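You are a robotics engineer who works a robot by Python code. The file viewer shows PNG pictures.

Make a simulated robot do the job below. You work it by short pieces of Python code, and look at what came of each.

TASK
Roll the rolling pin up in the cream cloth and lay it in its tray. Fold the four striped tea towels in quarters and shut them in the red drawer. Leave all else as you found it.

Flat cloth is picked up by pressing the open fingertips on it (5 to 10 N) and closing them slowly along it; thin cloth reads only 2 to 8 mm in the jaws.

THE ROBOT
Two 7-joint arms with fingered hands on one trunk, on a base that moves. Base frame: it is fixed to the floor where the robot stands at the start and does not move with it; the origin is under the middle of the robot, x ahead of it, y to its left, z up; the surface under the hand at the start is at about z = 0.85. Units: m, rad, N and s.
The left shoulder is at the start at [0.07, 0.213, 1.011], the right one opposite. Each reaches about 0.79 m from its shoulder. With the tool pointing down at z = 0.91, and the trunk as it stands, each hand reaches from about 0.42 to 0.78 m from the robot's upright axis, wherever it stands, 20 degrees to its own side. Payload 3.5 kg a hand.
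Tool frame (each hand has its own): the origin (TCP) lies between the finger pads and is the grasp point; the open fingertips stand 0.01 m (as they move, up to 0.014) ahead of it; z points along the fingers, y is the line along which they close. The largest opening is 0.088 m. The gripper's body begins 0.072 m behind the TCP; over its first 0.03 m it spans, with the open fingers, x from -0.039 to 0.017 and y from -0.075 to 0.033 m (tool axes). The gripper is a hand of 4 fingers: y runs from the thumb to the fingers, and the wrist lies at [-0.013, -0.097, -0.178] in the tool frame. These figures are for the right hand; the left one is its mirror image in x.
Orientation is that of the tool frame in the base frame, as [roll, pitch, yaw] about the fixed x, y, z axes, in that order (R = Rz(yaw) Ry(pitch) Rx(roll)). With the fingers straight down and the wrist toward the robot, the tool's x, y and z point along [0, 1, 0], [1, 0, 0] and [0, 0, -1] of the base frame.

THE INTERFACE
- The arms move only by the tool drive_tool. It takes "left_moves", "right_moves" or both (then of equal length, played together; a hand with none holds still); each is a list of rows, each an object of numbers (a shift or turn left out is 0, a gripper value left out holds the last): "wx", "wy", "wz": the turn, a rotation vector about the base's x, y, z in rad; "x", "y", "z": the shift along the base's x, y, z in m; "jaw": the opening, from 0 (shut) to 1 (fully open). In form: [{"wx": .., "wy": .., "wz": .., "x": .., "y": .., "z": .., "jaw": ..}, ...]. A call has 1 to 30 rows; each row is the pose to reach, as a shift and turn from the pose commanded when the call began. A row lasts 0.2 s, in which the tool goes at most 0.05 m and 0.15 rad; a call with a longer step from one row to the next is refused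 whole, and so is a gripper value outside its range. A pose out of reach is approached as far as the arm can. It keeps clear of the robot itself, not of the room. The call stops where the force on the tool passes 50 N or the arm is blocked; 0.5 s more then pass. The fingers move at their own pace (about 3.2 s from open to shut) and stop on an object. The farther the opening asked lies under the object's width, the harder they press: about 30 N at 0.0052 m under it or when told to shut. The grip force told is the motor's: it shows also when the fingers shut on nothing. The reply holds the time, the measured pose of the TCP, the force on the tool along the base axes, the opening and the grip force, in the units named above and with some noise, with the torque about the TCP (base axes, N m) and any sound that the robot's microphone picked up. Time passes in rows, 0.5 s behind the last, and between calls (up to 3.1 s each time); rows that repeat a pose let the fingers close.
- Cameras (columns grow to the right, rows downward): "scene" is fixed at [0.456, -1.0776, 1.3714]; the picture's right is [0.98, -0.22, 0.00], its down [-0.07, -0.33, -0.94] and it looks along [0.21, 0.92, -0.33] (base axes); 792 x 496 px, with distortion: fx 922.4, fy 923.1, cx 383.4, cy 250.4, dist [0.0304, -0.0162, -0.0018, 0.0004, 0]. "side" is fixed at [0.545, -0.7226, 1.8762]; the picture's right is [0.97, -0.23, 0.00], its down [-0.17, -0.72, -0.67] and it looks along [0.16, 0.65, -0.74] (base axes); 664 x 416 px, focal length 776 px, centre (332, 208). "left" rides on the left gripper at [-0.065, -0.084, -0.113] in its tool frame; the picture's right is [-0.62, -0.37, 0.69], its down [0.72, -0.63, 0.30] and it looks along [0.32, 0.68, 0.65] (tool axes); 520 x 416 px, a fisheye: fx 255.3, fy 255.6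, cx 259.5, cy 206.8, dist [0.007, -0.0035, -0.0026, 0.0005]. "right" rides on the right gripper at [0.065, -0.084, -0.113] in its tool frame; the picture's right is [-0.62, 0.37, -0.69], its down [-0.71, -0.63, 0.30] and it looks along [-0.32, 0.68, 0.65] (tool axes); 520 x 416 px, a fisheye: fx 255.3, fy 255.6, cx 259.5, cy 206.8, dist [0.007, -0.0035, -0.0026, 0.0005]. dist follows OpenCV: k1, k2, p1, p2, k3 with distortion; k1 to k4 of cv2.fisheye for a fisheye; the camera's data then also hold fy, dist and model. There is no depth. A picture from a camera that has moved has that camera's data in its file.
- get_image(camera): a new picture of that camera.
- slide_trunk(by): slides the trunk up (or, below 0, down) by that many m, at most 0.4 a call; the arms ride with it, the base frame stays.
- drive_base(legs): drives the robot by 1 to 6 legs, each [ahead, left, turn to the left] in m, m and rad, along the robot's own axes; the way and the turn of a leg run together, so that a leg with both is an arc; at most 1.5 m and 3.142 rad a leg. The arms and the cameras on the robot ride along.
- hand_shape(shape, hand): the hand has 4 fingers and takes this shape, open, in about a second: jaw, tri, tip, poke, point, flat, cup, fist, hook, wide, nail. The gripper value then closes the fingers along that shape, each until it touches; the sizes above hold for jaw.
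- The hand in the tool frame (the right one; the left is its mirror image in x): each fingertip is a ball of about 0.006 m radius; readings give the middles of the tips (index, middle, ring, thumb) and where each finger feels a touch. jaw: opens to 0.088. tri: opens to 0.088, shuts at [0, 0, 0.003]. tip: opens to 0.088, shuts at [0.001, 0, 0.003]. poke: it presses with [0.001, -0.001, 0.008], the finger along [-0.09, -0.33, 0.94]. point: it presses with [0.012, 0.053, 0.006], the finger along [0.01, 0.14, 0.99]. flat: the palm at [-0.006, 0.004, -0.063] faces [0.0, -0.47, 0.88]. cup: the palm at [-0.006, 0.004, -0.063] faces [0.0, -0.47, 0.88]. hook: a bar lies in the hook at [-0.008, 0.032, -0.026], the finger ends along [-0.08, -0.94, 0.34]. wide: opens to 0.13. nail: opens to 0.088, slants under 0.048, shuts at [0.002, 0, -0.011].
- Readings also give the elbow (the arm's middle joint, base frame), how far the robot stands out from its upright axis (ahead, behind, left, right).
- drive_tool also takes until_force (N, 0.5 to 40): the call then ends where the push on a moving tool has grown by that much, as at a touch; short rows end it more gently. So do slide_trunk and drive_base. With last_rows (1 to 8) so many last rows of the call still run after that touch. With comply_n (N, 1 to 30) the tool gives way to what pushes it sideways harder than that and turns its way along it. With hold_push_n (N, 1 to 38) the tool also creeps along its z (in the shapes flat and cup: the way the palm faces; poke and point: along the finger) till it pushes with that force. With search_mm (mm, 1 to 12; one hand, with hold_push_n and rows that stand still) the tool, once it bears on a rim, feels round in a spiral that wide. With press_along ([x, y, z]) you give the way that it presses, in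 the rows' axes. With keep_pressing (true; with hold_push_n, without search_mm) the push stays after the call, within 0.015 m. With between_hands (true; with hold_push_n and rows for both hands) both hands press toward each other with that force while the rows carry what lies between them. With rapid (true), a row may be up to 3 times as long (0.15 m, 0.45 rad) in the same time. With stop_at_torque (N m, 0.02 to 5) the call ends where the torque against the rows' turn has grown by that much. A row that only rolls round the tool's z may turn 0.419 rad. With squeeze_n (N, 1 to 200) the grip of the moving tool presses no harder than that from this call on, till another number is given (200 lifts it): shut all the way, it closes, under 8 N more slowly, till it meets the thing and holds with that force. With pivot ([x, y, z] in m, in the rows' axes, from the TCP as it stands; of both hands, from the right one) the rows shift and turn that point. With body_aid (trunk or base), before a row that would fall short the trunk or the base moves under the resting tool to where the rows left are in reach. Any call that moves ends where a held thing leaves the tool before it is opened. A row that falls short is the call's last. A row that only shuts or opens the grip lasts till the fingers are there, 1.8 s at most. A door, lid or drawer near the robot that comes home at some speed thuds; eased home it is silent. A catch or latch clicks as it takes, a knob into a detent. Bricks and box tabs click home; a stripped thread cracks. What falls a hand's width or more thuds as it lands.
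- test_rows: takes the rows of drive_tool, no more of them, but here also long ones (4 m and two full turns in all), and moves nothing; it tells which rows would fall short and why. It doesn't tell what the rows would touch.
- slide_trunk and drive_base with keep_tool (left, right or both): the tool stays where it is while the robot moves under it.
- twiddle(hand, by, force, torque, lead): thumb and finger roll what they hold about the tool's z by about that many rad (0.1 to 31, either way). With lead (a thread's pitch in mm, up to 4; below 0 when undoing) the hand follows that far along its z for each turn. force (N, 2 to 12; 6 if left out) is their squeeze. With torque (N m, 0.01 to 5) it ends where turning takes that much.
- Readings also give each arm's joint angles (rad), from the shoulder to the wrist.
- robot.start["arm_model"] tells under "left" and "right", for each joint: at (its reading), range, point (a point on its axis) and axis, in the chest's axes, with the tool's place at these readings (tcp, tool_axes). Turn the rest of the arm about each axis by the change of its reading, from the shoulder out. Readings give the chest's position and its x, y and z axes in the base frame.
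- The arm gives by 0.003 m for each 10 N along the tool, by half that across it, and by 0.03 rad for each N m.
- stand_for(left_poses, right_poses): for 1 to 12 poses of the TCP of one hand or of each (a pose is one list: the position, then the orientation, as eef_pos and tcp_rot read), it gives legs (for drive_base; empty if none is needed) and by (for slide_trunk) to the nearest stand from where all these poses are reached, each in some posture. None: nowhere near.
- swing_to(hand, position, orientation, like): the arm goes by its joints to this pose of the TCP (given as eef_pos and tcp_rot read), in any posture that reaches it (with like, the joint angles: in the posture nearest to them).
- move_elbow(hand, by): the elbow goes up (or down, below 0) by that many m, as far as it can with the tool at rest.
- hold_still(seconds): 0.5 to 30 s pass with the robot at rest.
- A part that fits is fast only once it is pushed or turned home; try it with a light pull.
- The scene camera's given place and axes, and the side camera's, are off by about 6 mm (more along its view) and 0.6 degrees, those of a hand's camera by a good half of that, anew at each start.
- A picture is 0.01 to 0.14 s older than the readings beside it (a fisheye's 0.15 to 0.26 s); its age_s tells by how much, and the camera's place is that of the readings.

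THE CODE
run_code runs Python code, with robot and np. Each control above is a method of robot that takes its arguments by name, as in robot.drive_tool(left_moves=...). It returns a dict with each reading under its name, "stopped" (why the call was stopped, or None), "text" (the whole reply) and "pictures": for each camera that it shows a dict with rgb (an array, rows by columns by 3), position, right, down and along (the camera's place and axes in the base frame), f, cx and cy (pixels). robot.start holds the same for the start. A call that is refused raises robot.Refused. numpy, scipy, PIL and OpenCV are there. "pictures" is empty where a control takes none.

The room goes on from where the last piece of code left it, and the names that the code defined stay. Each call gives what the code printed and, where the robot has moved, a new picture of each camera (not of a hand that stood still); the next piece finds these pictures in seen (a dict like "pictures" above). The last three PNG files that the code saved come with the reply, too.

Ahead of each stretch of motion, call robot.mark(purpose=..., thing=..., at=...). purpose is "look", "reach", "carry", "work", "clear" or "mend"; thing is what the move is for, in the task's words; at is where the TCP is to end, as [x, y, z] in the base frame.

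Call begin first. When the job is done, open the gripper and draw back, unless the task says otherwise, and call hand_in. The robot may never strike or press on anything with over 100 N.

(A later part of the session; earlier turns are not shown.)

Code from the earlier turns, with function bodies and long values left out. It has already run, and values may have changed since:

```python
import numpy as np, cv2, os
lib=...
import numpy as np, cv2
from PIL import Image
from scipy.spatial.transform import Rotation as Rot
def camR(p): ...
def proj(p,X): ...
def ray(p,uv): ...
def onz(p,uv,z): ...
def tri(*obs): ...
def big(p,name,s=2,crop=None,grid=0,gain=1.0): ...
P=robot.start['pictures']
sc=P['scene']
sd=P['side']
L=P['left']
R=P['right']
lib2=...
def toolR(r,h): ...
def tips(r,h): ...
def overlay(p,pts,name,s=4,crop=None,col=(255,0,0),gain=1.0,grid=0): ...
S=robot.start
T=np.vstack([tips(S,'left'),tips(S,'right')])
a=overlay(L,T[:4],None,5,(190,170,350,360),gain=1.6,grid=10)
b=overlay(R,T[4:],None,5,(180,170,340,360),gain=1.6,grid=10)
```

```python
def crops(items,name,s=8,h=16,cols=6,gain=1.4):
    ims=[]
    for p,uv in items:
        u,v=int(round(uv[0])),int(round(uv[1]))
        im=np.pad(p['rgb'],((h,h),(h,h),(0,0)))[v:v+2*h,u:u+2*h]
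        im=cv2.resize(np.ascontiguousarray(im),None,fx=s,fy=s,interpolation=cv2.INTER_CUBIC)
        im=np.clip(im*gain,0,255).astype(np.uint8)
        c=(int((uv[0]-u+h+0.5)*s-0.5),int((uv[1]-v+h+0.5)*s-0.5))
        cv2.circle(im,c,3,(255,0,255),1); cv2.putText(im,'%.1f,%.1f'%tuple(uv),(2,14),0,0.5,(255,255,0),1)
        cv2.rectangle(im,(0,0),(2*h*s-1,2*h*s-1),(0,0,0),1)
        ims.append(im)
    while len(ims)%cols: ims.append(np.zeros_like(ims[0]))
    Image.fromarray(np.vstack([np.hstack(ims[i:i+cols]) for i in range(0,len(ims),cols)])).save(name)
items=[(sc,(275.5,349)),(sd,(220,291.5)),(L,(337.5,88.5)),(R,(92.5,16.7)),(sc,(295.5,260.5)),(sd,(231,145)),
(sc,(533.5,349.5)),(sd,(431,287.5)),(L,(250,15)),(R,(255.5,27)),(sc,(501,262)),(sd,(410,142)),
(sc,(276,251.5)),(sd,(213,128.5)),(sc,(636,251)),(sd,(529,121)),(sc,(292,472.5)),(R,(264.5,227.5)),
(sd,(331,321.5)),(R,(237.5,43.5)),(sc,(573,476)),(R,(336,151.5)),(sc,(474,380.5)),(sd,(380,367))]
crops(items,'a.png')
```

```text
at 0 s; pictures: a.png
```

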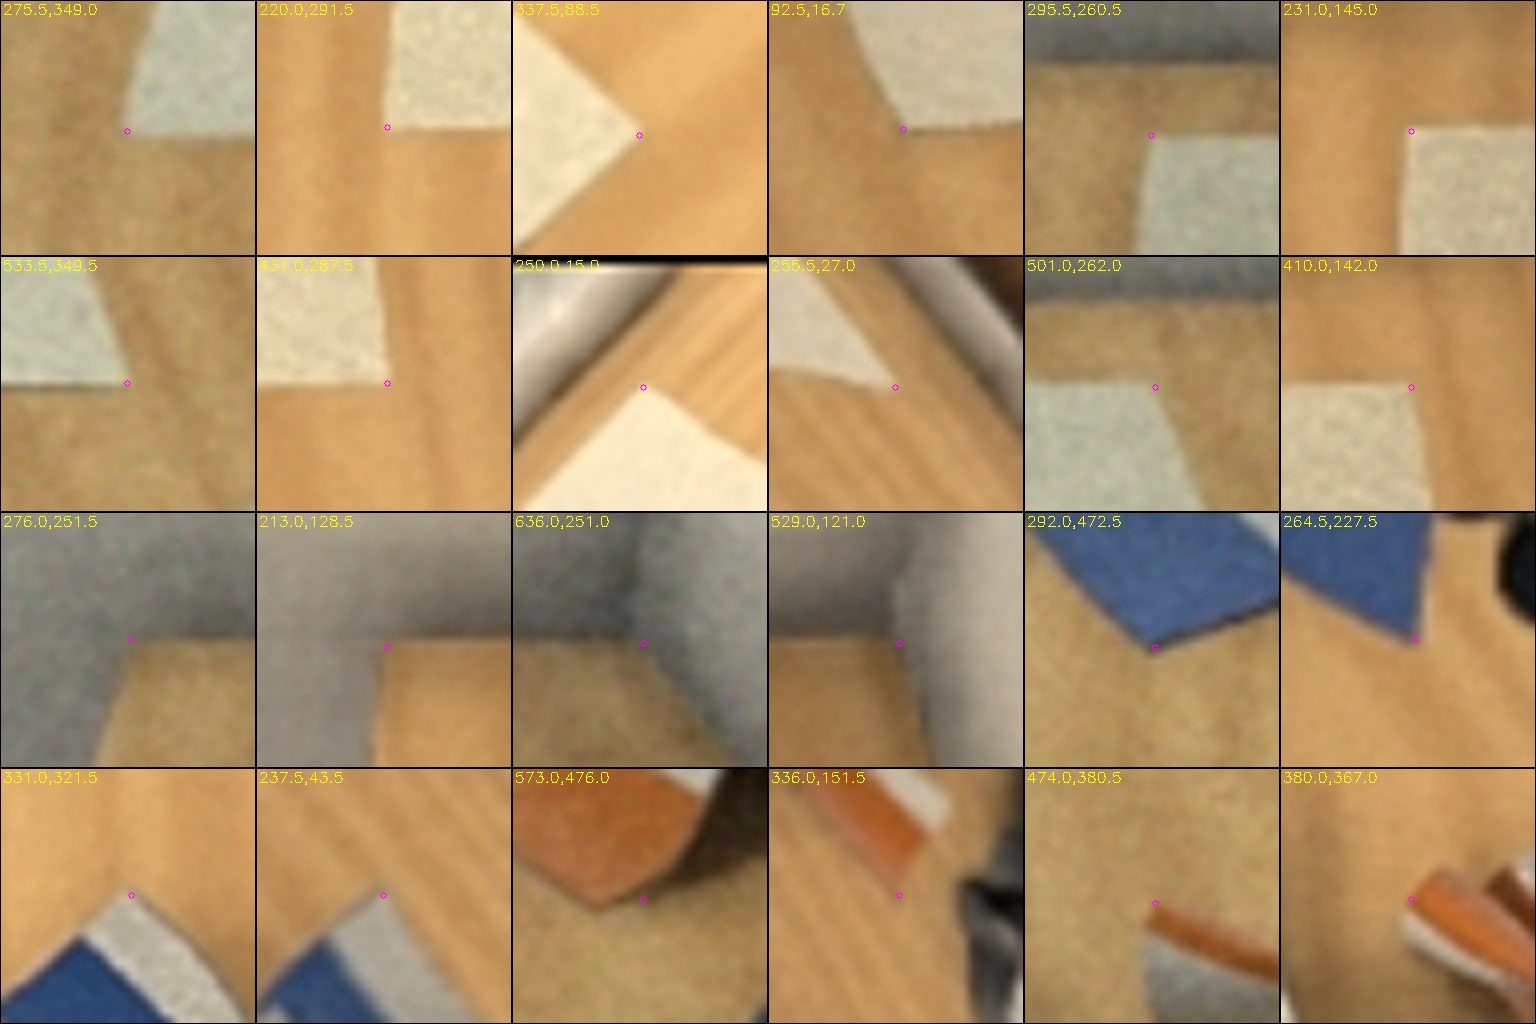

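```python
lib3 = r'''
from scipy.optimize import least_squares
CAL={k:np.zeros(6) for k in ['scene','side','left','right']}
def fix(p,name,c=None):
    c=CAL[name] if c is None else c
    q=dict(p); R=camR(p)
    q['position']=np.asarray(p['position'])+R.T@c[:3]
    R2=Rot.from_rotvec(c[3:]).as_matrix()@R
    q['right'],q['down'],q['along']=R2
    return q
'''
open('lib.py','a').write(lib3); exec(lib3)
# observations
PTS={
'cnr':([('scene',sc,(275,349.5)),('side',sd,(219.7,291.7)),('left',L,(338,88.5)),('right',R,(92.5,16.9))],True),
'cnl':([('scene',sc,(295.5,260.5)),('side',sd,(230.7,144.5))],True),
'cfr':([('scene',sc,(533.7,349.6)),('side',sd,(431.3,287.5)),('left',L,(250.2,14.6)),('right',R,(255.8,27.4))],True),
'cfl':([('scene',sc,(501,261.4)),('side',sd,(410,141.5))],True),
'tnl':([('scene',sc,(276,251.5)),('side',sd,(212.8,127.8))],True),
'tfl':([('scene',sc,(635.5,250.5)),('side',sd,(528.7,120.3))],True),
'b1':([('scene',sc,(291.5,473)),('right',R,(264.3,228.2))],False),
'b2':([('side',sd,(331,321.2)),('right',R,(237.5,43.2))],False),
'o1':([('scene',sc,(567.3,477)),('right',R,(335.7,151.5))],False),
}
KN=[('scene',sc,(247,309),T[0],2.5),('scene',sc,(148,415.5),T[7],3),('scene',sc,(251,414.5),T[6],3),
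('side',sd,(132.5,247.5),T[3],2.5),('side',sd,(193.5,238.7),T[0],2.5)]
for i,uv in enumerate([(254.5,200.5),(243,214.5),(228.5,225.5),(316,328.5)]): KN.append(('left',L,uv,T[i],1.5))
for i,uv in enumerate([(270.5,204.5),(282,218.5),(297.5,229.5),(209.5,338)]): KN.append(('right',R,uv,T[4+i],1.5))
names=list(CAL)
def bundle(PTS,KN,z0=0.85,zs=0.005):
    keys=list(PTS)
    X0=[tri(*[(fix(p,n),uv) for n,p,uv in PTS[k][0]])[0] for k in keys]
    def res(x):
        c={n:x[6*i:6*i+6] for i,n in enumerate(names)}; zt=x[24]; X=x[25:].reshape(-1,3); r=[]
        for n in names:
            sp,sr=((0.006,0.0105) if n in('scene','side') else (0.0035,0.006))
            r+=list(c[n][:3]/np.array([sp,sp,sp*1.5]))+list(c[n][3:]/sr)
        r.append((zt-z0)/zs)
        for k,Xk in zip(keys,X):
            for n,p,uv in PTS[k][0]: r+=list((proj(fix(p,n,c[n]),Xk)-uv)/(0.5 if n in('scene','side') else 1.5))
            if PTS[k][1]: r.append((Xk[2]-zt)/0.001)
        for n,p,uv,Xk,s in KN: r+=list((proj(fix(p,n,c[n]),Xk)-uv)/s)
        return np.array(r)
    s=least_squares(res,np.r_[np.concatenate([CAL[n] for n in names]),z0,np.ravel(X0)])
    for i,n in enumerate(names): CAL[n]=s.x[6*i:6*i+6]; print(n,CAL[n].round(4))
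    print('zt',s.x[24],'cost',s.cost,len(s.fun), 'max',np.abs(s.fun).max())
    return dict(zip(keys,s.x[25:].reshape(-1,3)))
XX=bundle(PTS,KN)
for k,v in XX.items(): print(k,v.round(4))
d=XX['tfl']-XX['tnl']; print(np.degrees(np.arctan2(d[1],d[0])),np.linalg.norm(d))
sc2,sd2,L2,R2=fix(sc,'scene'),fix(sd,'side'),fix(L,'left'),fix(R,'right')
e=[onz(sc2,uv,0.85) for uv in [(276,251.5),(205,495)]]; print(e, np.degrees(np.arctan2(*(e[0]-e[1])[[1,0]]))-90)
```

```text
scene [-0.0015 -0.0041 -0.0043 -0.0066  0.005   0.0069]
side [ 0.0017  0.0009 -0.0001 -0.0012 -0.01    0.0009]
left [-0.0023 -0.0011  0.0009  0.0028 -0.0002 -0.0047]
right [-0.0014 -0.0037  0.0058 -0.0003  0.0037 -0.0011]
zt 0.8543388875148753 cost 7.968825644108154 101 max 1.0985032390582328
cnr [0.5548 0.0327 0.854 ]
cnl [0.625  0.3698 0.8546]
cfr [ 0.889  -0.0392  0.8546]
cfl [0.9613 0.2987 0.8542]
tnl [0.5983 0.4247 0.8542]
tfl [1.2078 0.3031 0.8544]
b1 [ 0.5401 -0.2634  0.8533]
b2 [ 0.7116 -0.0797  0.8783]
o1 [ 0.8127 -0.3289  0.8538]
-11.28492443952969 0.6215195838864733
[array([0.59937307, 0.43656363, 0.85      ]), array([ 0.45267909, -0.27915298,  0.85      ])] -11.582980526587832
at 0 s; pictures: none, as the robot has not moved
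```

```python
lib4 = r'''
TH=np.radians(-11.6); ZT=0.853
def RT(): return Rot.from_euler('z',TH).as_matrix()
def W(t): return np.asarray(t,float)@RT().T     # table -> world
def TT(w): return np.asarray(w,float)@RT()       # world -> table
def ortho(p,name=None,u=(0.42,1.16),v=(-0.62,0.58),z=None,res=0.001,gain=1.2,grid=0.05,marks=()):
    z=ZT if z is None else z
    us=np.arange(u[1],u[0],-res); vs=np.arange(v[1],v[0],-res)
    V,U=np.meshgrid(vs,us)
    uv=proj(p,W(np.stack([U,V,np.full_like(U,z)],-1))).astype(np.float32)
    im=cv2.remap(np.ascontiguousarray(p['rgb']),uv[...,0],uv[...,1],cv2.INTER_CUBIC)
    im=np.clip(im*gain,0,255).astype(np.uint8)
    px=lambda a,b:(int(round((v[1]-b)/res)),int(round((u[1]-a)/res)))
    if grid:
        A=np.arange(np.ceil(u[0]/grid),u[1]/grid)*grid; B=np.arange(np.ceil(v[0]/grid),v[1]/grid)*grid
        for a in A:
            cv2.putText(im,'%.2f'%a,(1,px(a,0)[1]+4),0,0.4,(255,255,0),1)
            for b in B: cv2.drawMarker(im,px(a,b),(255,255,0),cv2.MARKER_CROSS,5,1)
        for b in B: cv2.putText(im,'%.2f'%b,(px(0,b)[0]-16,12),0,0.38,(255,255,0),1)
    for m in marks: cv2.circle(im,px(m[0],m[1]),5,(255,0,255),1)
    if name: Image.fromarray(im).save(name)
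    return im
'''
open('lib.py','a').write(lib4); exec(lib4)
ortho(sc2,'a.png',res=0.0008); ortho(sd2,'b.png',res=0.0008); ortho(R2,'c.png',v=(-0.9,0.4),u=(0.3,1.2),res=0.0009)
for k,v in XX.items(): print(k,TT(v).round(4))
```

```text
cnr [0.5369 0.1436 0.854 ]
cnl [0.5379 0.488  0.8546]
cfr [0.8788 0.1403 0.8546]
cfl [0.8816 0.4859 0.8542]
tnl [0.5007 0.5363 0.8542]
tfl [1.1222 0.5397 0.8544]
b1 [ 0.582  -0.1495  0.8533]
b2 [0.7131 0.065  0.8783]
o1 [ 0.8623 -0.1587  0.8538]
at 0 s; pictures: a.png, b.png, c.png
```

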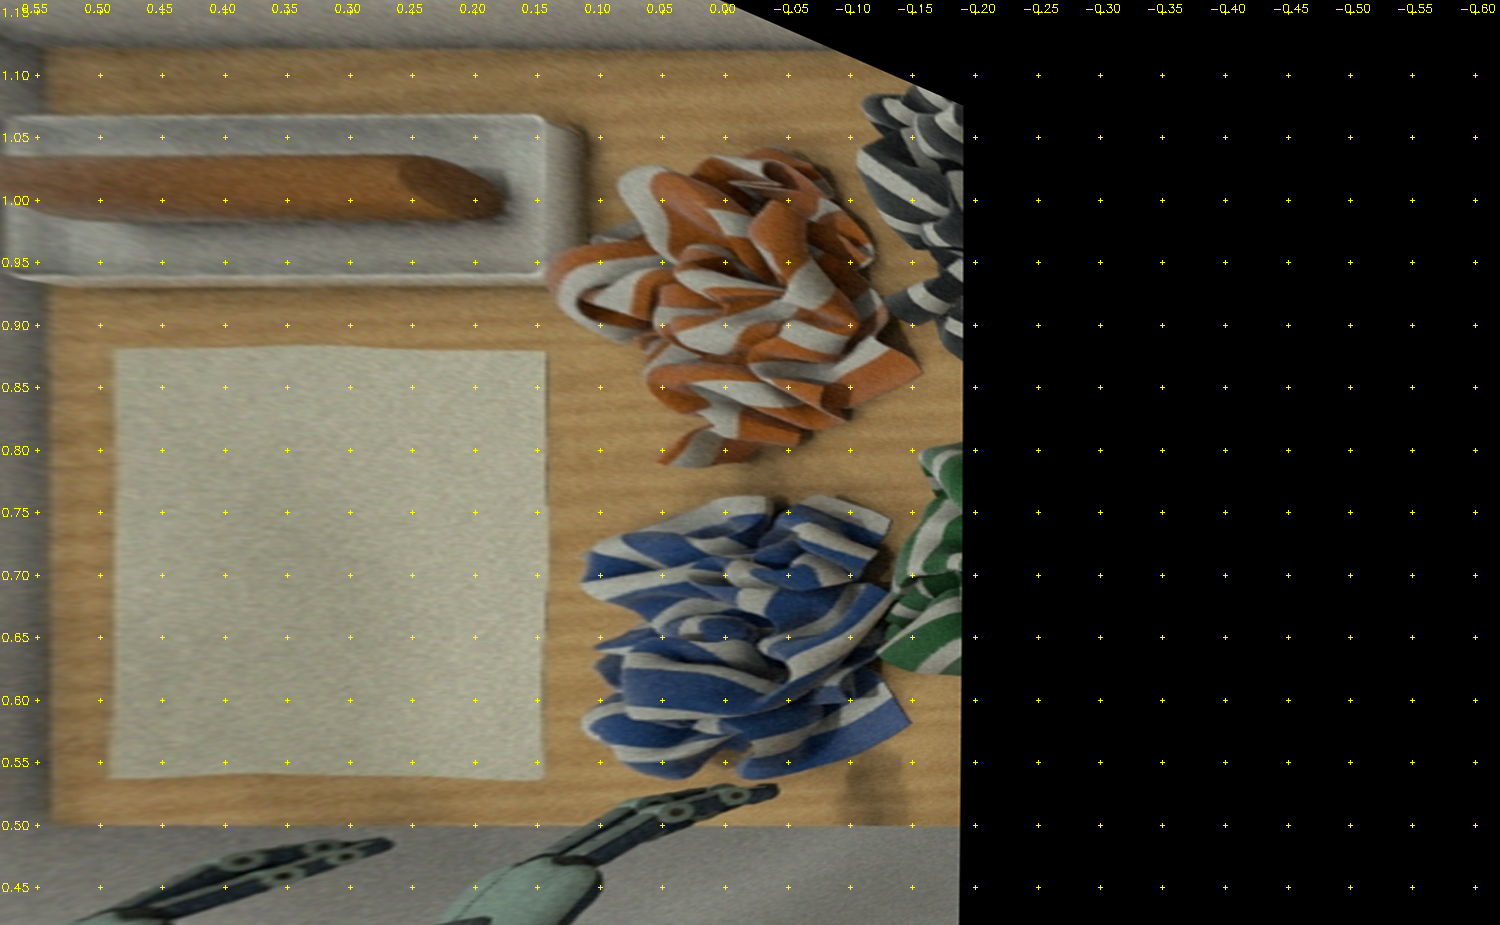

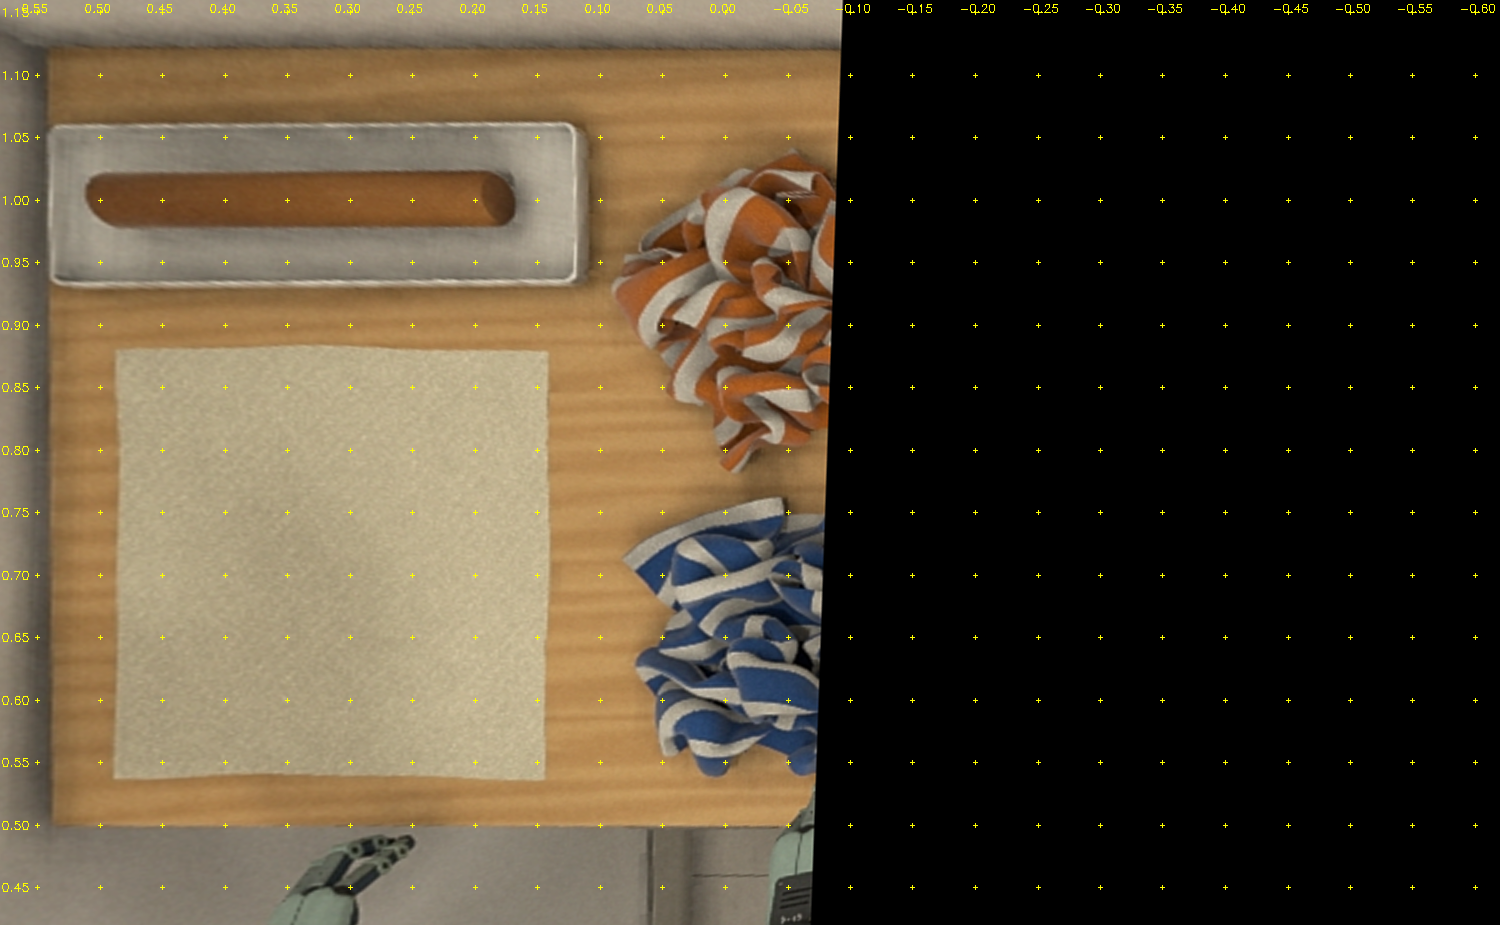

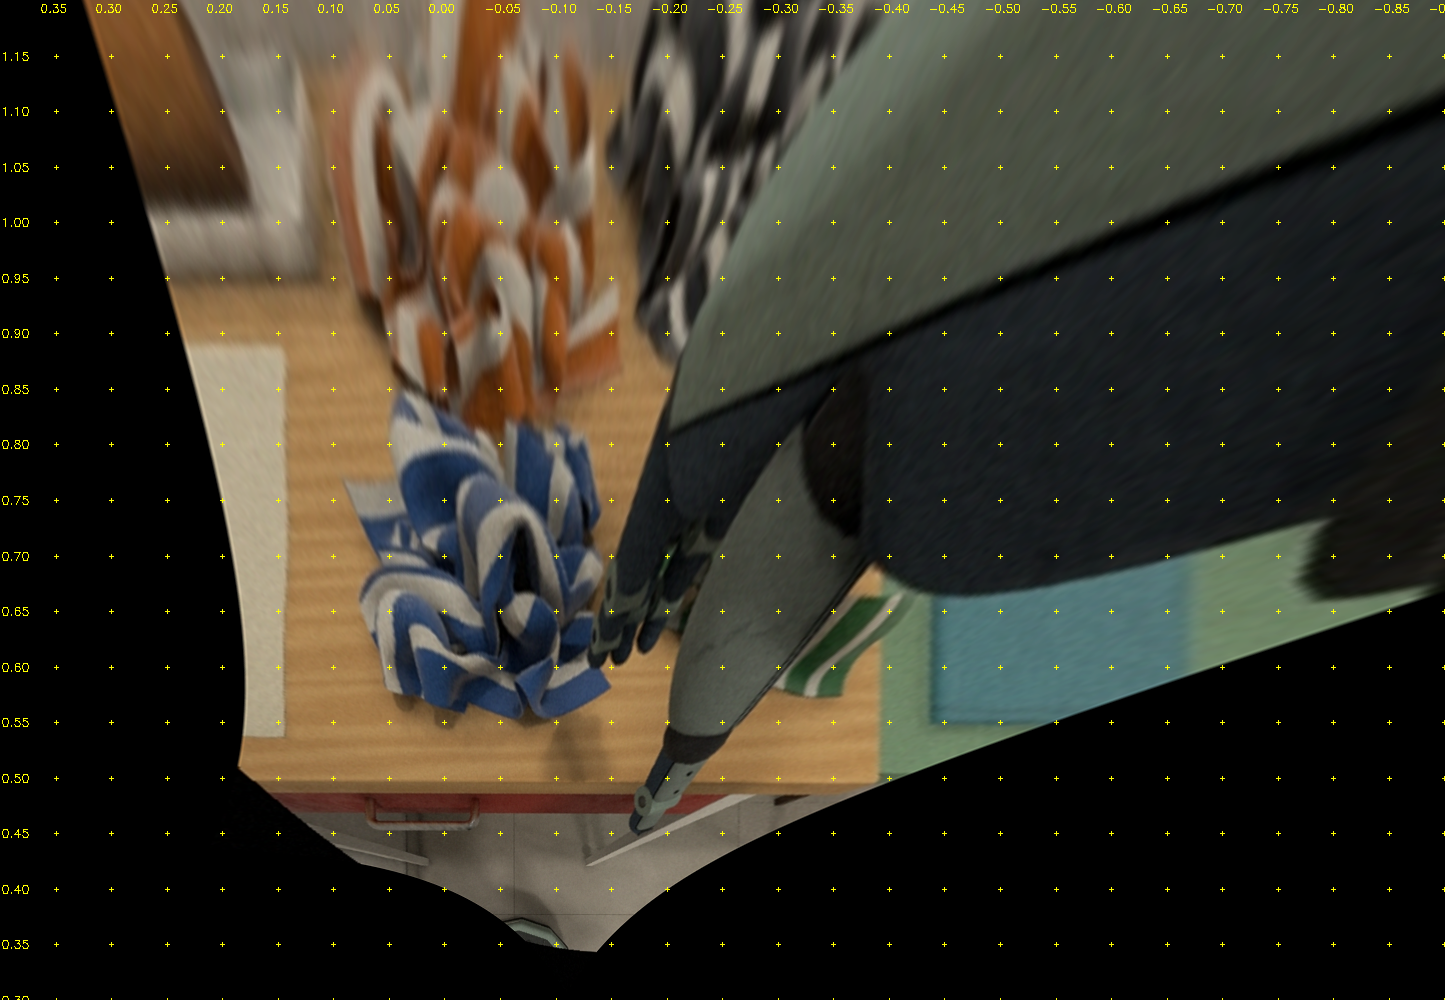

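```python
import time
lib5 = r'''
AM=robot.start['arm_model']
def fk(h,q):
    m=AM[h]; Rm=np.eye(3); t=np.zeros(3); pts=[]; axs=[]
    for i in range(7):
        p=np.array(m['point'][i]); a=np.array(m['axis'][i]); a=a/np.linalg.norm(a)
        pts.append(Rm@p+t); axs.append(Rm@a)
        Ri=Rot.from_rotvec(a*(q[i]-m['at'][i])).as_matrix()
        t=t+Rm@(p-Ri@p); Rm=Rm@Ri
    return Rm@np.array(m['tcp'])+t, Rm@np.array(m['tool_axes']).T, np.array(pts), np.array(axs)
def ik(h,p,Rt,q0,it=60):
    q=np.array(q0,float); rg=np.array(AM[h]['range'])
    for k in range(it):
        x,Rm,pts,axs=fk(h,q)
        e=np.r_[p-x,0.3*Rot.from_matrix(Rt@Rm.T).as_rotvec()]
        if np.linalg.norm(e)<2e-4: break
        J=np.vstack([np.cross(axs,x-pts).T,0.3*axs.T])
        free=np.ones(7,bool)
        for _ in range(3):
            Jf=J*free; dq=Jf.T@np.linalg.solve(Jf@Jf.T+1e-4*np.eye(6),e)
            hit=((q+dq<rg[:,0]+0.03)&(dq<0))|((q+dq>rg[:,1]-0.03)&(dq>0))
            if not (hit&free).any(): break
            free&=~hit
        q=np.clip(q+dq*min(1,0.25/max(np.abs(dq).max(),1e-9)),rg[:,0]+0.03,rg[:,1]-0.03)
    return q,np.linalg.norm(e),pts
R0=np.array([[0,1,0],[1,0,0],[0,0,-1.]])
def ori(yaw=0,pitch=0,roll=0):
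    # table-frame tool orientation; degrees. pitch>0: fingers lean forward (away from wrist side)
    return Rot.from_euler('ZYX',[yaw,-pitch,roll],degrees=True).as_matrix()@R0
'''
open('lib.py','a').write(lib5); exec(lib5)
# pin ends (centre of near end face), tray corners
X,e=tri((sc2,(617.5,326)),(sd2,(500.5,265.5))); print('pin right end',TT(X),e)
for nm,a,b in [('tray nr',(580,352),(468,297.5)),('tray fr',(675,350),(545,295)),('tray nl',(527,246),(434,124)),('tray fl',(600,246),(497,121.5))]:
    X,e=tri((sc2,a),(sd2,b)); print(nm,TT(X),e)
print('pin left top',TT(onz(sd2,(471,132),0.90)))
# handle
for nm,a,b in [('handle base L',(390,150.5),(66,76)),('handle base R',(481,70),(112,166)),('handle corner L',(407,170),(42,83)),('handle corner R',(503,89),(84,176))]:
    X,e=tri((L2,a),(R2,b)); print(nm,TT(X),e)
print('wall foot',TT(onz(sd2,(100,356),0)),TT(onz(sd2,(180,353),0)),TT(onz(L2,(350,310),0)))
print('legs',TT(onz(L2,(365,297),0)),TT(onz(R2,(21,149),0)),TT(onz(R2,(132,331),0)))
print('base edge',[TT(onz(L2,uv,0.2)).round(3) for uv in [(470,370),(490,320),(518,292)]],[TT(onz(R2,uv,0.2)).round(3) for uv in [(2,282),(36,345),(36,380)]])
```

```text
pin right end [0.99272234 0.16322128 0.87832727] [0.0004, 0.0004]
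tray nr [0.93291854 0.11156376 0.86470262] [0.0001, 0.0001]
tray fr [1.05492186 0.10994944 0.86819247] [0.0006, 0.0006]
tray nl [0.92942831 0.51585798 0.87108253] [0.0, 0.0]
tray fl [1.0543461  0.52170464 0.86895776] [0.0008, 0.0008]
pin left top [0.98830057 0.45962911 0.9       ]
handle base L [0.52449403 0.14051794 0.76355975] [0.0007, 0.0007]
handle base R [ 0.52517308 -0.00150966  0.76466552] [0.0007, 0.0007]
handle corner L [0.49116732 0.1393313  0.76652374] [0.0014, 0.0014]
handle corner R [0.48995041 0.00257504 0.7662604 ] [0.0014, 0.0014]
wall foot [ 9.84250375e-02  5.56777344e-01 -2.22044605e-16] [0.31837817 0.55888015 0.        ] [0.53476171 0.57133617 0.        ]
legs [0.5548299  0.49099611 0.        ] [0.55542772 0.49344203 0.        ] [ 0.54126184 -0.35815904  0.        ]
base edge [array([0.166, 0.211, 0.2  ]), array([0.268, 0.11 , 0.2  ]), array([0.287, 0.005, 0.2  ])] [array([0.273, 0.053, 0.2  ]), array([ 0.244, -0.141,  0.2  ]), array([ 0.163, -0.212,  0.2  ])]
at 0 s; pictures: none, as the robot has not moved
```

```python
lib6 = r'''
def wpose(p,Rt): return list(map(float,W(p)))+list(map(float,Rot.from_matrix(RT()@Rt).as_euler('xyz')))
'''
open('lib.py','a').write(lib6); exec(lib6)
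r=robot.test_rows(left_moves=[dict(x=0.1,y=0.05,z=0.1),dict(x=0.5,y=0.0,z=0.1)])
print({k:v for k,v in r.items()})
r=robot.stand_for(left_poses=[wpose((0.991,0.312,0.878),ori(0,15)),wpose((0.65,0.315,0.878),ori(0,15)),wpose((0.565,0.41,0.86),ori()),wpose((0.85,0.40,0.87),ori(0,28))],right_poses=[wpose((0.565,0.21,0.86),ori()),wpose((0.85,0.22,0.87),ori(0,28))])
print(r)
def chest(stand,zc):
    Rc=Rot.from_euler('z',stand[2],degrees=True).as_matrix(); return np.array([stand[0],stand[1],zc]),Rc
def tryseq(h,stand,zc,poses,q0):
    pc,Rc=chest(stand,zc); q=np.array(q0)
    for p,Rt in poses:
        q,e,pts=ik(h,Rc.T@(np.array(p)-pc),Rc.T@Rt,q,200)
        print('  ',h,p,'err %.4f'%e,'q',q.round(2),'elbow',(Rc@pts[3]+pc).round(3))
for stand,zc in [((0.265,0.054,11.6),1.011),((0.265,0.054,11.6),1.2),((0.27,0.0,20),1.15)]:
    print(stand,zc)
    tryseq('left',stand,zc,[((0.8,0.3,0.98),ori(0,15)),((0.991,0.312,0.878),ori(0,15)),((0.65,0.315,0.878),ori(0,15)),((0.565,0.41,0.86),ori()),((0.65,0.40,0.87),ori(0,28)),((0.9,0.40,0.87),ori(0,28))],S['left_joint angles'])
    tryseq('right',stand,zc,[((0.65,0.1,0.95),ori()),((0.565,0.21,0.86),ori()),((0.65,0.22,0.87),ori(0,28)),((0.9,0.22,0.87),ori(0,28))],S['right_joint angles'])
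```

```text
{'stopped': None, 'text': 'left hand would fall short: row 2 (row 2: the arm is stretched; short by 0.236 m and 0.0 rad; no clear posture reaches the last pose from here; it does with the base 0.3 m ahead and 0.0 to the left; with body_aid the robot looks for a place from which the rows are in reach)\nleft fingertips at the last pose, as now bent (base frame): [[1.026, 0.139, 0.971], [1.027, 0.153, 0.97], [1.027, 0.167, 0.973], [0.927, 0.143, 0.971]]', 'left hand would fall short': 'row 2 (row 2: the arm is stretched; short by 0.236 m and 0.0 rad; no clear posture reaches the last pose from here; it does with the base 0.3 m ahead and 0.0 to the left; with body_aid the robot looks for a place from which the rows are in reach)', 'left fingertips at the last pose, as now bent (base frame)': [[1.026, 0.139, 0.971], [1.027, 0.153, 0.97], [1.027, 0.167, 0.973], [0.927, 0.143, 0.971]], 'pictures': {}}
{'stopped': None, 'text': 'legs: None\nby: None', 'legs': None, 'by': None, 'pictures': {}}
(0.265, 0.054, 11.6) 1.011
   left (0.8, 0.3, 0.98) err 0.0000 q [ 2.68  0.36  0.53  1.88  0.44  0.02 -0.33] elbow [0.413 0.395 1.253]
   left (0.991, 0.312, 0.878) err 0.0000 q [ 1.95  0.03  0.5   0.77  0.27 -0.27 -0.47] elbow [0.567 0.33  1.097]
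   left (0.65, 0.315, 0.878) err 0.2919 q [ 1.95  0.26  0.52  0.77  0.27 -0.85 -0.64] elbow [0.547 0.394 1.094]
   left (0.565, 0.41, 0.86) err 0.3065 q [ 1.95  0.56  0.52  0.77  0.27 -1.14 -0.64] elbow [0.503 0.468 1.083]
   left (0.65, 0.4, 0.87) err 0.2815 q [ 1.95  0.77  0.78  0.77  0.27 -0.94 -1.18] elbow [0.463 0.507 1.075]
   left (0.9, 0.4, 0.87) err 0.0000 q [ 1.99  0.72  0.89  1.53  0.24  0.33 -1.01] elbow [0.471 0.496 1.09 ]
   right (0.65, 0.1, 0.95) err 0.0002 q [ 2.72  0.12  1.18  2.19  1.13 -0.3   0.6 ] elbow [ 0.502 -0.122  1.278]
   right (0.565, 0.21, 0.86) err 0.0630 q [ 2.54 -0.1   1.34  2.18  1.11 -0.18  0.89] elbow [ 0.529 -0.049  1.247]
   right (0.65, 0.22, 0.87) err 0.1463 q [ 2.83 -0.1   1.34  2.22  1.11 -0.15  0.83] elbow [ 0.462 -0.063  1.284]
   right (0.9, 0.22, 0.87) err 0.0000 q [ 2.08 -0.37  0.73  1.16  1.01  0.29  0.23] elbow [0.588 0.031 1.125]
(0.265, 0.054, 11.6) 1.2
   left (0.8, 0.3, 0.98) err 0.0000 q [ 2.25  0.32  0.43  1.93  0.23  0.51 -0.4 ] elbow [0.504 0.404 1.358]
   left (0.991, 0.312, 0.878) err 0.0002 q [ 1.36 -0.09  0.28  0.2   0.05 -0.27 -0.35] elbow [0.571 0.299 1.113]
   left (0.65, 0.315, 0.878) err 0.2903 q [ 1.28  0.07  0.52  0.21  0.15 -0.68 -0.6 ] elbow [0.557 0.337 1.091]
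   left (0.565, 0.41, 0.86) err 0.2908 q [ 1.24  0.34  0.52  0.21  0.15 -1.01 -0.6 ] elbow [0.526 0.412 1.085]
   left (0.65, 0.4, 0.87) err 0.3078 q [ 1.27  0.17  0.52  0.21  0.15 -0.5  -0.6 ] elbow [0.548 0.368 1.089]
   left (0.9, 0.4, 0.87) err 0.0710 q [ 1.32  0.18 -0.09  0.34 -0.5   0.12 -0.1 ] elbow [0.549 0.38  1.104]
   right (0.65, 0.1, 0.95) err 0.0000 q [ 2.21 -0.16  0.98  2.24  1.17  0.27  0.93] elbow [ 0.594 -0.023  1.36 ]
   right (0.565, 0.21, 0.86) err 0.0895 q [ 1.76 -0.16  1.05  1.96  1.17  0.5   0.7 ] elbow [ 0.638 -0.013  1.24 ]
   right (0.65, 0.22, 0.87) err 0.1155 q [ 1.38 -0.23  1.03  1.44  1.17  1.15  0.29] elbow [0.623 0.005 1.134]
   right (0.9, 0.22, 0.87) err 0.0001 q [ 1.46 -0.31  0.87  0.8   0.86  0.77 -0.13] elbow [0.616 0.024 1.152]
(0.27, 0.0, 20) 1.15
   left (0.8, 0.3, 0.98) err 0.0000 q [ 2.3   0.31  0.49  1.8   0.19  0.28 -0.52] elbow [0.449 0.375 1.322]
   left (0.991, 0.312, 0.878) err 0.0281 q [ 1.62 -0.1   0.29  0.55 -0.   -0.16 -0.36] elbow [0.55  0.287 1.137]
   left (0.65, 0.315, 0.878) err 0.3037 q [ 1.62 -0.1  -0.08  0.55 -0.17 -0.16 -0.07] elbow [0.547 0.298 1.136]
   left (0.565, 0.41, 0.86) err 0.3935 q [ 1.62 -0.1  -0.08  0.55 -0.17 -0.16 -0.07] elbow [0.547 0.298 1.136]
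   left (0.65, 0.4, 0.87) err 0.2661 q [ 1.64 -0.1  -0.86  0.55 -0.92 -0.16  0.52] elbow [0.541 0.319 1.152]
   left (0.9, 0.4, 0.87) err 0.0000 q [ 1.71 -0.18 -0.55  1.03 -0.51  0.54  0.17] elbow [0.549 0.287 1.167]
   right (0.65, 0.1, 0.95) err 0.0000 q [ 2.37 -0.13  1.05  2.23  1.18  0.03  0.98] elbow [ 0.584 -0.046  1.349]
   right (0.565, 0.21, 0.86) err 0.0982 q [ 1.97 -0.13  1.11  2.01  1.18  0.26  0.83] elbow [ 0.64  -0.025  1.252]
   right (0.65, 0.22, 0.87) err 0.1436 q [ 1.87 -0.13  0.94  1.82  1.18  0.72  0.61] elbow [ 0.65  -0.023  1.219]
   right (0.9, 0.22, 0.87) err 0.0001 q [ 1.63 -0.36  0.71  0.86  1.06  0.54  0.18] elbow [0.619 0.03  1.145]
at 0 s; pictures: scene, side
```

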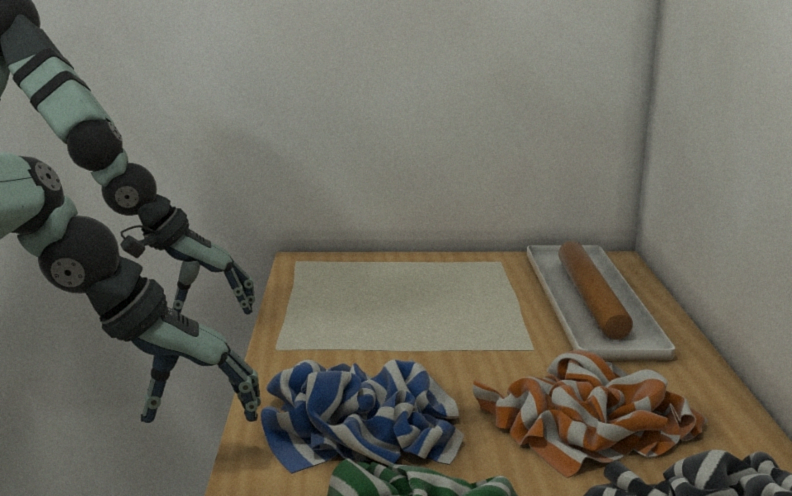

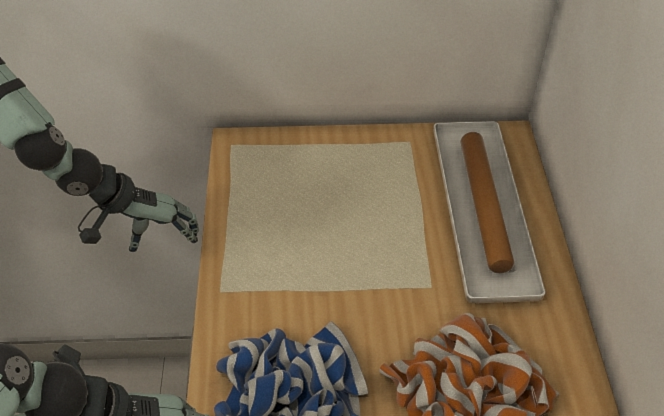

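```python
lib7 = r'''
def _rv(a,t):
    K=np.array([[0,-a[2],a[1]],[a[2],0,-a[0]],[-a[1],a[0],0]]); return np.eye(3)+np.sin(t)*K+(1-np.cos(t))*K@K
_AM={h:dict(P=np.array(AM[h]['point']),A=np.array(AM[h]['axis'])/np.linalg.norm(AM[h]['axis'],axis=1)[:,None],at=np.array(AM[h]['at']),rg=np.array(AM[h]['range']),tcp=np.array(AM[h]['tcp']),Rt=np.array(AM[h]['tool_axes']).T) for h in AM}
def fk(h,q):
    m=_AM[h]; Rm=np.eye(3); t=np.zeros(3); pts=[]; axs=[]
    for i in range(7):
        p=m['P'][i]; a=m['A'][i]
        pts.append(Rm@p+t); axs.append(Rm@a)
        Ri=_rv(a,q[i]-m['at'][i]); t=t+Rm@(p-Ri@p); Rm=Rm@Ri
    return Rm@m['tcp']+t, Rm@m['Rt'], np.array(pts), np.array(axs)
def ik(h,p,Rt,q0,it=100):
    q=np.array(q0,float); rg=_AM[h]['rg']; lo=rg[:,0]+0.04; hi=rg[:,1]-0.04
    for k in range(it):
        x,Rm,pts,axs=fk(h,q)
        e=np.r_[p-x,0.3*cv2.Rodrigues(Rt@Rm.T)[0].ravel()]; n=np.linalg.norm(e)
        if n<2e-4: break
        e=e*min(1,0.02/n)
        J=np.vstack([np.cross(axs,x-pts).T,0.3*axs.T]); free=np.ones(7,bool)
        for _ in range(4):
            Jf=J*free; dq=Jf.T@np.linalg.solve(Jf@Jf.T+2e-4*np.eye(6),e)
            hit=((q<=lo+1e-6)&(dq<0))|((q>=hi-1e-6)&(dq>0))
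            if not (hit&free).any(): break
            free&=~hit
        q=np.clip(q+dq,lo,hi)
    return q,n,pts
def chest(stand,zc):
    Rc=Rot.from_euler('z',stand[2],degrees=True).as_matrix(); return np.array([stand[0],stand[1],zc]),Rc
def tryseq(h,stand,zc,poses,q0,show=True):
    pc,Rc=chest(stand,zc); q=np.array(q0); out=[]
    for p,Rt in poses:
        q,e,pts=ik(h,Rc.T@(np.array(p)-pc),Rc.T@Rt,q,150)
        out.append((q,e,Rc@pts[3]+pc))
        if show: print('  ',h,np.round(p,3),'err %.4f'%e,'q',q.round(2),'elbow',(Rc@pts[3]+pc).round(3))
    return out
'''
open('lib.py','a').write(lib7); exec(lib7)
np.set_printoptions(suppress=True,linewidth=200)
for stand,zc in [((0.265,0.054,11.6),1.011),((0.265,0.054,11.6),1.2),((0.27,0.1,11.6),1.2),((0.15,0.1,11.6),1.1),((0.15,0.15,11.6),1.1),((0.15,0.1,25),1.1)]:
    print(stand,zc)
    tryseq('left',stand,zc,[((0.8,0.3,0.98),ori(0,15)),((0.991,0.312,0.878),ori(0,15)),((0.65,0.315,0.878),ori(0,15)),((0.565,0.41,0.86),ori()),((0.6,0.40,0.87),ori(0,28)),((0.9,0.40,0.87),ori(0,28))],S['left_joint angles'])
    tryseq('right',stand,zc,[((0.65,0.1,0.95),ori()),((0.565,0.21,0.86),ori()),((0.6,0.22,0.87),ori(0,28)),((0.9,0.22,0.87),ori(0,28))],S['right_joint angles'])
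```

```text
(0.265, 0.054, 11.6) 1.011
   left [0.8  0.3  0.98] err 0.0000 q [ 2.69  0.36  0.53  1.88  0.44  0.02 -0.32] elbow [0.412 0.394 1.254]
   left [0.991 0.312 0.878] err 0.0000 q [ 1.95  0.03  0.49  0.77  0.26 -0.27 -0.46] elbow [0.567 0.329 1.097]
   left [0.65  0.315 0.878] err 0.0153 q [ 1.74  1.03  1.8   2.47  1.43  0.48 -0.38] elbow [0.408 0.545 1.048]
   left [0.565 0.41  0.86 ] err 0.0105 q [ 1.54  1.48  2.09  2.47  1.43  0.06 -0.77] elbow [0.279 0.573 1.024]
   left [0.6  0.4  0.87] err 0.0413 q [ 2.93  2.06  0.66  2.47  1.12  0.37 -1.34] elbow [0.23  0.539 0.885]
   left [0.9  0.4  0.87] err 0.0000 q [ 2.13  0.6   0.6   1.53  0.1   0.3  -0.83] elbow [0.48  0.472 1.125]
   right [0.65 0.1  0.95] err 0.0000 q [ 2.69  0.13  1.22  2.18  1.18 -0.29  0.59] elbow [ 0.512 -0.123  1.273]
   right [0.565 0.21  0.86 ] err 0.0017 q [ 2.39 -0.36  1.46  1.97  1.43 -0.17  0.91] elbow [0.527 0.025 1.204]
   right [0.6  0.22 0.87] err 0.0705 q [ 2.57 -0.36  1.35  2.14  1.43  0.05  1.03] elbow [0.493 0.018 1.232]
   right [0.9  0.22 0.87] err 0.0001 q [ 2.08 -0.36  0.74  1.16  1.02  0.3   0.22] elbow [0.59  0.029 1.124]
(0.265, 0.054, 11.6) 1.2
   left [0.8  0.3  0.98] err 0.0001 q [ 2.25  0.31  0.42  1.93  0.23  0.51 -0.39] elbow [0.504 0.403 1.359]
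   left [0.991 0.312 0.878] err 0.0002 q [ 1.36 -0.09  0.28  0.2   0.05 -0.27 -0.35] elbow [0.571 0.299 1.113]
   left [0.65  0.315 0.878] err 0.0001 q [ 1.97  0.55  0.13  2.32 -0.53  1.02 -1.16] elbow [0.497 0.474 1.272]
   left [0.565 0.41  0.86 ] err 0.0000 q [ 2.23  0.71 -0.28  2.34 -0.43  0.61 -1.16] elbow [0.435 0.508 1.313]
   left [0.6  0.4  0.87] err 0.0001 q [ 1.64  1.15  0.12  2.26 -1.18  0.54 -2.09] elbow [0.358 0.564 1.18 ]
   left [0.9  0.4  0.87] err 0.0000 q [ 1.61  0.5   0.59  1.23 -0.25  0.42 -0.96] elbow [0.524 0.455 1.186]
   right [0.65 0.1  0.95] err 0.0000 q [ 2.19 -0.15  0.99  2.24  1.2   0.27  0.93] elbow [ 0.598 -0.025  1.356]
   right [0.565 0.21  0.86 ] err 0.0420 q [ 1.71 -0.36  1.11  1.85  1.43  0.43  0.88] elbow [0.609 0.039 1.225]
   right [0.6  0.22 0.87] err 0.1189 q [ 1.66 -0.36  0.95  1.74  1.43  0.8   0.81] elbow [0.611 0.037 1.208]
   right [0.9  0.22 0.87] err 0.0000 q [ 1.48 -0.36  0.76  0.79  0.88  0.68 -0.03] elbow [0.61  0.034 1.157]
(0.27, 0.1, 11.6) 1.2
   left [0.8  0.3  0.98] err 0.0001 q [ 2.25  0.18  0.49  1.96  0.34  0.55 -0.21] elbow [0.523 0.41  1.366]
   left [0.991 0.312 0.878] err 0.0001 q [ 1.49 -0.12  0.41  0.48  0.17 -0.09 -0.42] elbow [0.585 0.336 1.15 ]
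   left [0.65  0.315 0.878] err 0.0001 q [ 2.01  0.19  0.19  2.35 -0.19  1.19 -0.55] elbow [0.552 0.427 1.299]
   left [0.565 0.41  0.86 ] err 0.0000 q [ 2.09  0.42 -0.28  2.43 -0.66  0.8  -1.07] elbow [0.507 0.496 1.309]
   left [0.6  0.4  0.87] err 0.0001 q [ 1.36  1.02  0.31  2.35 -1.43  0.64 -2.35] elbow [0.394 0.595 1.14 ]
   left [0.9  0.4  0.87] err 0.0001 q [ 1.58  0.49  0.7   1.34 -0.18  0.53 -1.03] elbow [0.532 0.497 1.182]
   right [0.65 0.1  0.95] err 0.0000 q [ 2.21 -0.06  0.94  2.4   1.2   0.36  0.98] elbow [ 0.611 -0.005  1.362]
   right [0.565 0.21  0.86 ] err 0.0324 q [ 1.77 -0.36  1.05  2.03  1.43  0.42  1.05] elbow [0.612 0.084 1.241]
   right [0.6  0.22 0.87] err 0.1173 q [ 1.79 -0.36  0.88  1.95  1.43  0.7   1.02] elbow [0.614 0.082 1.243]
   right [0.9  0.22 0.87] err 0.0000 q [ 1.63 -0.33  0.56  1.09  0.91  0.63  0.3 ] elbow [0.626 0.069 1.193]
(0.15, 0.1, 11.6) 1.1
   left [0.8  0.3  0.98] err 0.0000 q [ 2.25  0.07  0.53  1.38  0.35  0.03 -0.3 ] elbow [0.412 0.378 1.266]
   left [0.991 0.312 0.878] err 0.1587 q [ 1.37 -0.2  -0.03  0.07  0.01 -0.58 -0.  ] elbow [0.466 0.322 1.052]
   left [0.65  0.315 0.878] err 0.1892 q [ 1.65 -0.12  1.71  0.07  1.17  0.08 -1.65] elbow [0.468 0.317 1.127]
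   left [0.565 0.41  0.86 ] err 0.1859 q [ 1.6   0.24  1.99  0.07  1.43  0.15 -2.03] elbow [0.451 0.425 1.12 ]
   left [0.6  0.4  0.87] err 0.2380 q [ 1.36  0.49  2.53  0.07  1.21 -0.14 -2.68] elbow [0.41  0.498 1.067]
   left [0.9  0.4  0.87] err 0.0095 q [ 1.38  0.01  2.13  0.07  0.33  0.04 -2.18] elbow [0.464 0.361 1.06 ]
   right [0.65 0.1  0.95] err 0.0000 q [2.35 0.27 0.95 2.03 1.11 0.1  0.28] elbow [ 0.484 -0.106  1.293]
   right [0.565 0.21  0.86 ] err 0.0000 q [ 2.15 -0.21  1.03  1.93  1.2   0.17  0.72] elbow [0.481 0.04  1.243]
   right [0.6  0.22 0.87] err 0.0359 q [ 2.09 -0.36  0.92  1.91  1.43  0.52  0.95] elbow [0.469 0.077 1.219]
   right [0.9  0.22 0.87] err 0.0001 q [ 1.6  -0.34  0.48  0.47  0.67  0.18 -0.13] elbow [0.506 0.068 1.083]
(0.15, 0.15, 11.6) 1.1
   left [0.8  0.3  0.98] err 0.0000 q [ 2.24 -0.04  0.57  1.35  0.41  0.03 -0.21] elbow [0.418 0.394 1.265]
   left [0.991 0.312 0.878] err 0.1165 q [ 1.65 -0.3  -0.12  0.49 -0.01 -0.31  0.17] elbow [0.461 0.355 1.033]
   left [0.65  0.315 0.878] err 0.0000 q [ 2.44 -0.36  0.19  2.08  0.06  0.58  0.26] elbow [0.388 0.305 1.293]
   left [0.565 0.41  0.86 ] err 0.0000 q [ 2.48 -0.09 -0.07  2.25 -0.23  0.4  -0.18] elbow [0.377 0.389 1.315]
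   left [0.6  0.4  0.87] err 0.0002 q [ 2.24  0.05 -0.11  2.32 -0.71  1.1  -0.74] elbow [0.412 0.442 1.261]
   left [0.9  0.4  0.87] err 0.0001 q [ 1.71 -0.07  0.15  0.72 -0.04  0.12 -0.18] elbow [0.467 0.406 1.115]
   right [0.65 0.1  0.95] err 0.0000 q [2.39 0.44 0.9  2.14 1.1  0.15 0.2 ] elbow [ 0.478 -0.106  1.291]
   right [0.565 0.21  0.86 ] err 0.0000 q [ 2.17 -0.09  1.    2.12  1.2   0.25  0.76] elbow [0.494 0.055 1.252]
   right [0.6  0.22 0.87] err 0.0265 q [ 2.15 -0.36  0.84  2.09  1.43  0.53  1.12] elbow [0.464 0.125 1.232]
   right [0.9  0.22 0.87] err 0.0000 q [ 1.77 -0.19  0.44  0.87  0.61  0.31  0.02] elbow [0.526 0.08  1.133]
(0.15, 0.1, 25) 1.1
   left [0.8  0.3  0.98] err 0.0000 q [ 2.11 -0.23  0.61  1.01  0.31 -0.15 -0.33] elbow [0.388 0.354 1.225]
   left [0.991 0.312 0.878] err 0.1632 q [ 1.65 -0.36  0.07  0.47 -0.01 -0.29  0.03] elbow [0.412 0.341 1.045]
   left [0.65  0.315 0.878] err 0.0000 q [ 2.37 -0.36  0.24  1.87 -0.06  0.47  0.03] elbow [0.358 0.311 1.277]
   left [0.565 0.41  0.86 ] err 0.0000 q [ 2.4  -0.15  0.02  2.   -0.28  0.23 -0.26] elbow [0.338 0.373 1.296]
   left [0.6  0.4  0.87] err 0.0000 q [ 2.22 -0.04 -0.    2.08 -0.6   0.87 -0.64] elbow [0.354 0.417 1.257]
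   left [0.9  0.4  0.87] err 0.0690 q [ 1.34 -0.3   0.45  0.07  0.   -0.29 -0.55] elbow [0.409 0.364 1.044]
   right [0.65 0.1  0.95] err 0.0001 q [2.46 0.54 0.83 2.26 1.22 0.14 0.4 ] elbow [ 0.521 -0.107  1.294]
   right [0.565 0.21  0.86 ] err 0.0000 q [ 2.17 -0.02  0.95  2.16  1.26  0.19  0.93] elbow [0.516 0.07  1.254]
   right [0.6  0.22 0.87] err 0.0247 q [ 2.18 -0.36  0.75  2.12  1.43  0.37  1.28] elbow [0.46  0.146 1.236]
   right [0.9  0.22 0.87] err 0.0000 q [ 1.87 -0.06  0.31  1.08  0.69  0.34  0.24] elbow [0.551 0.083 1.161]
at 0 s; pictures: none, as the robot has not moved
```

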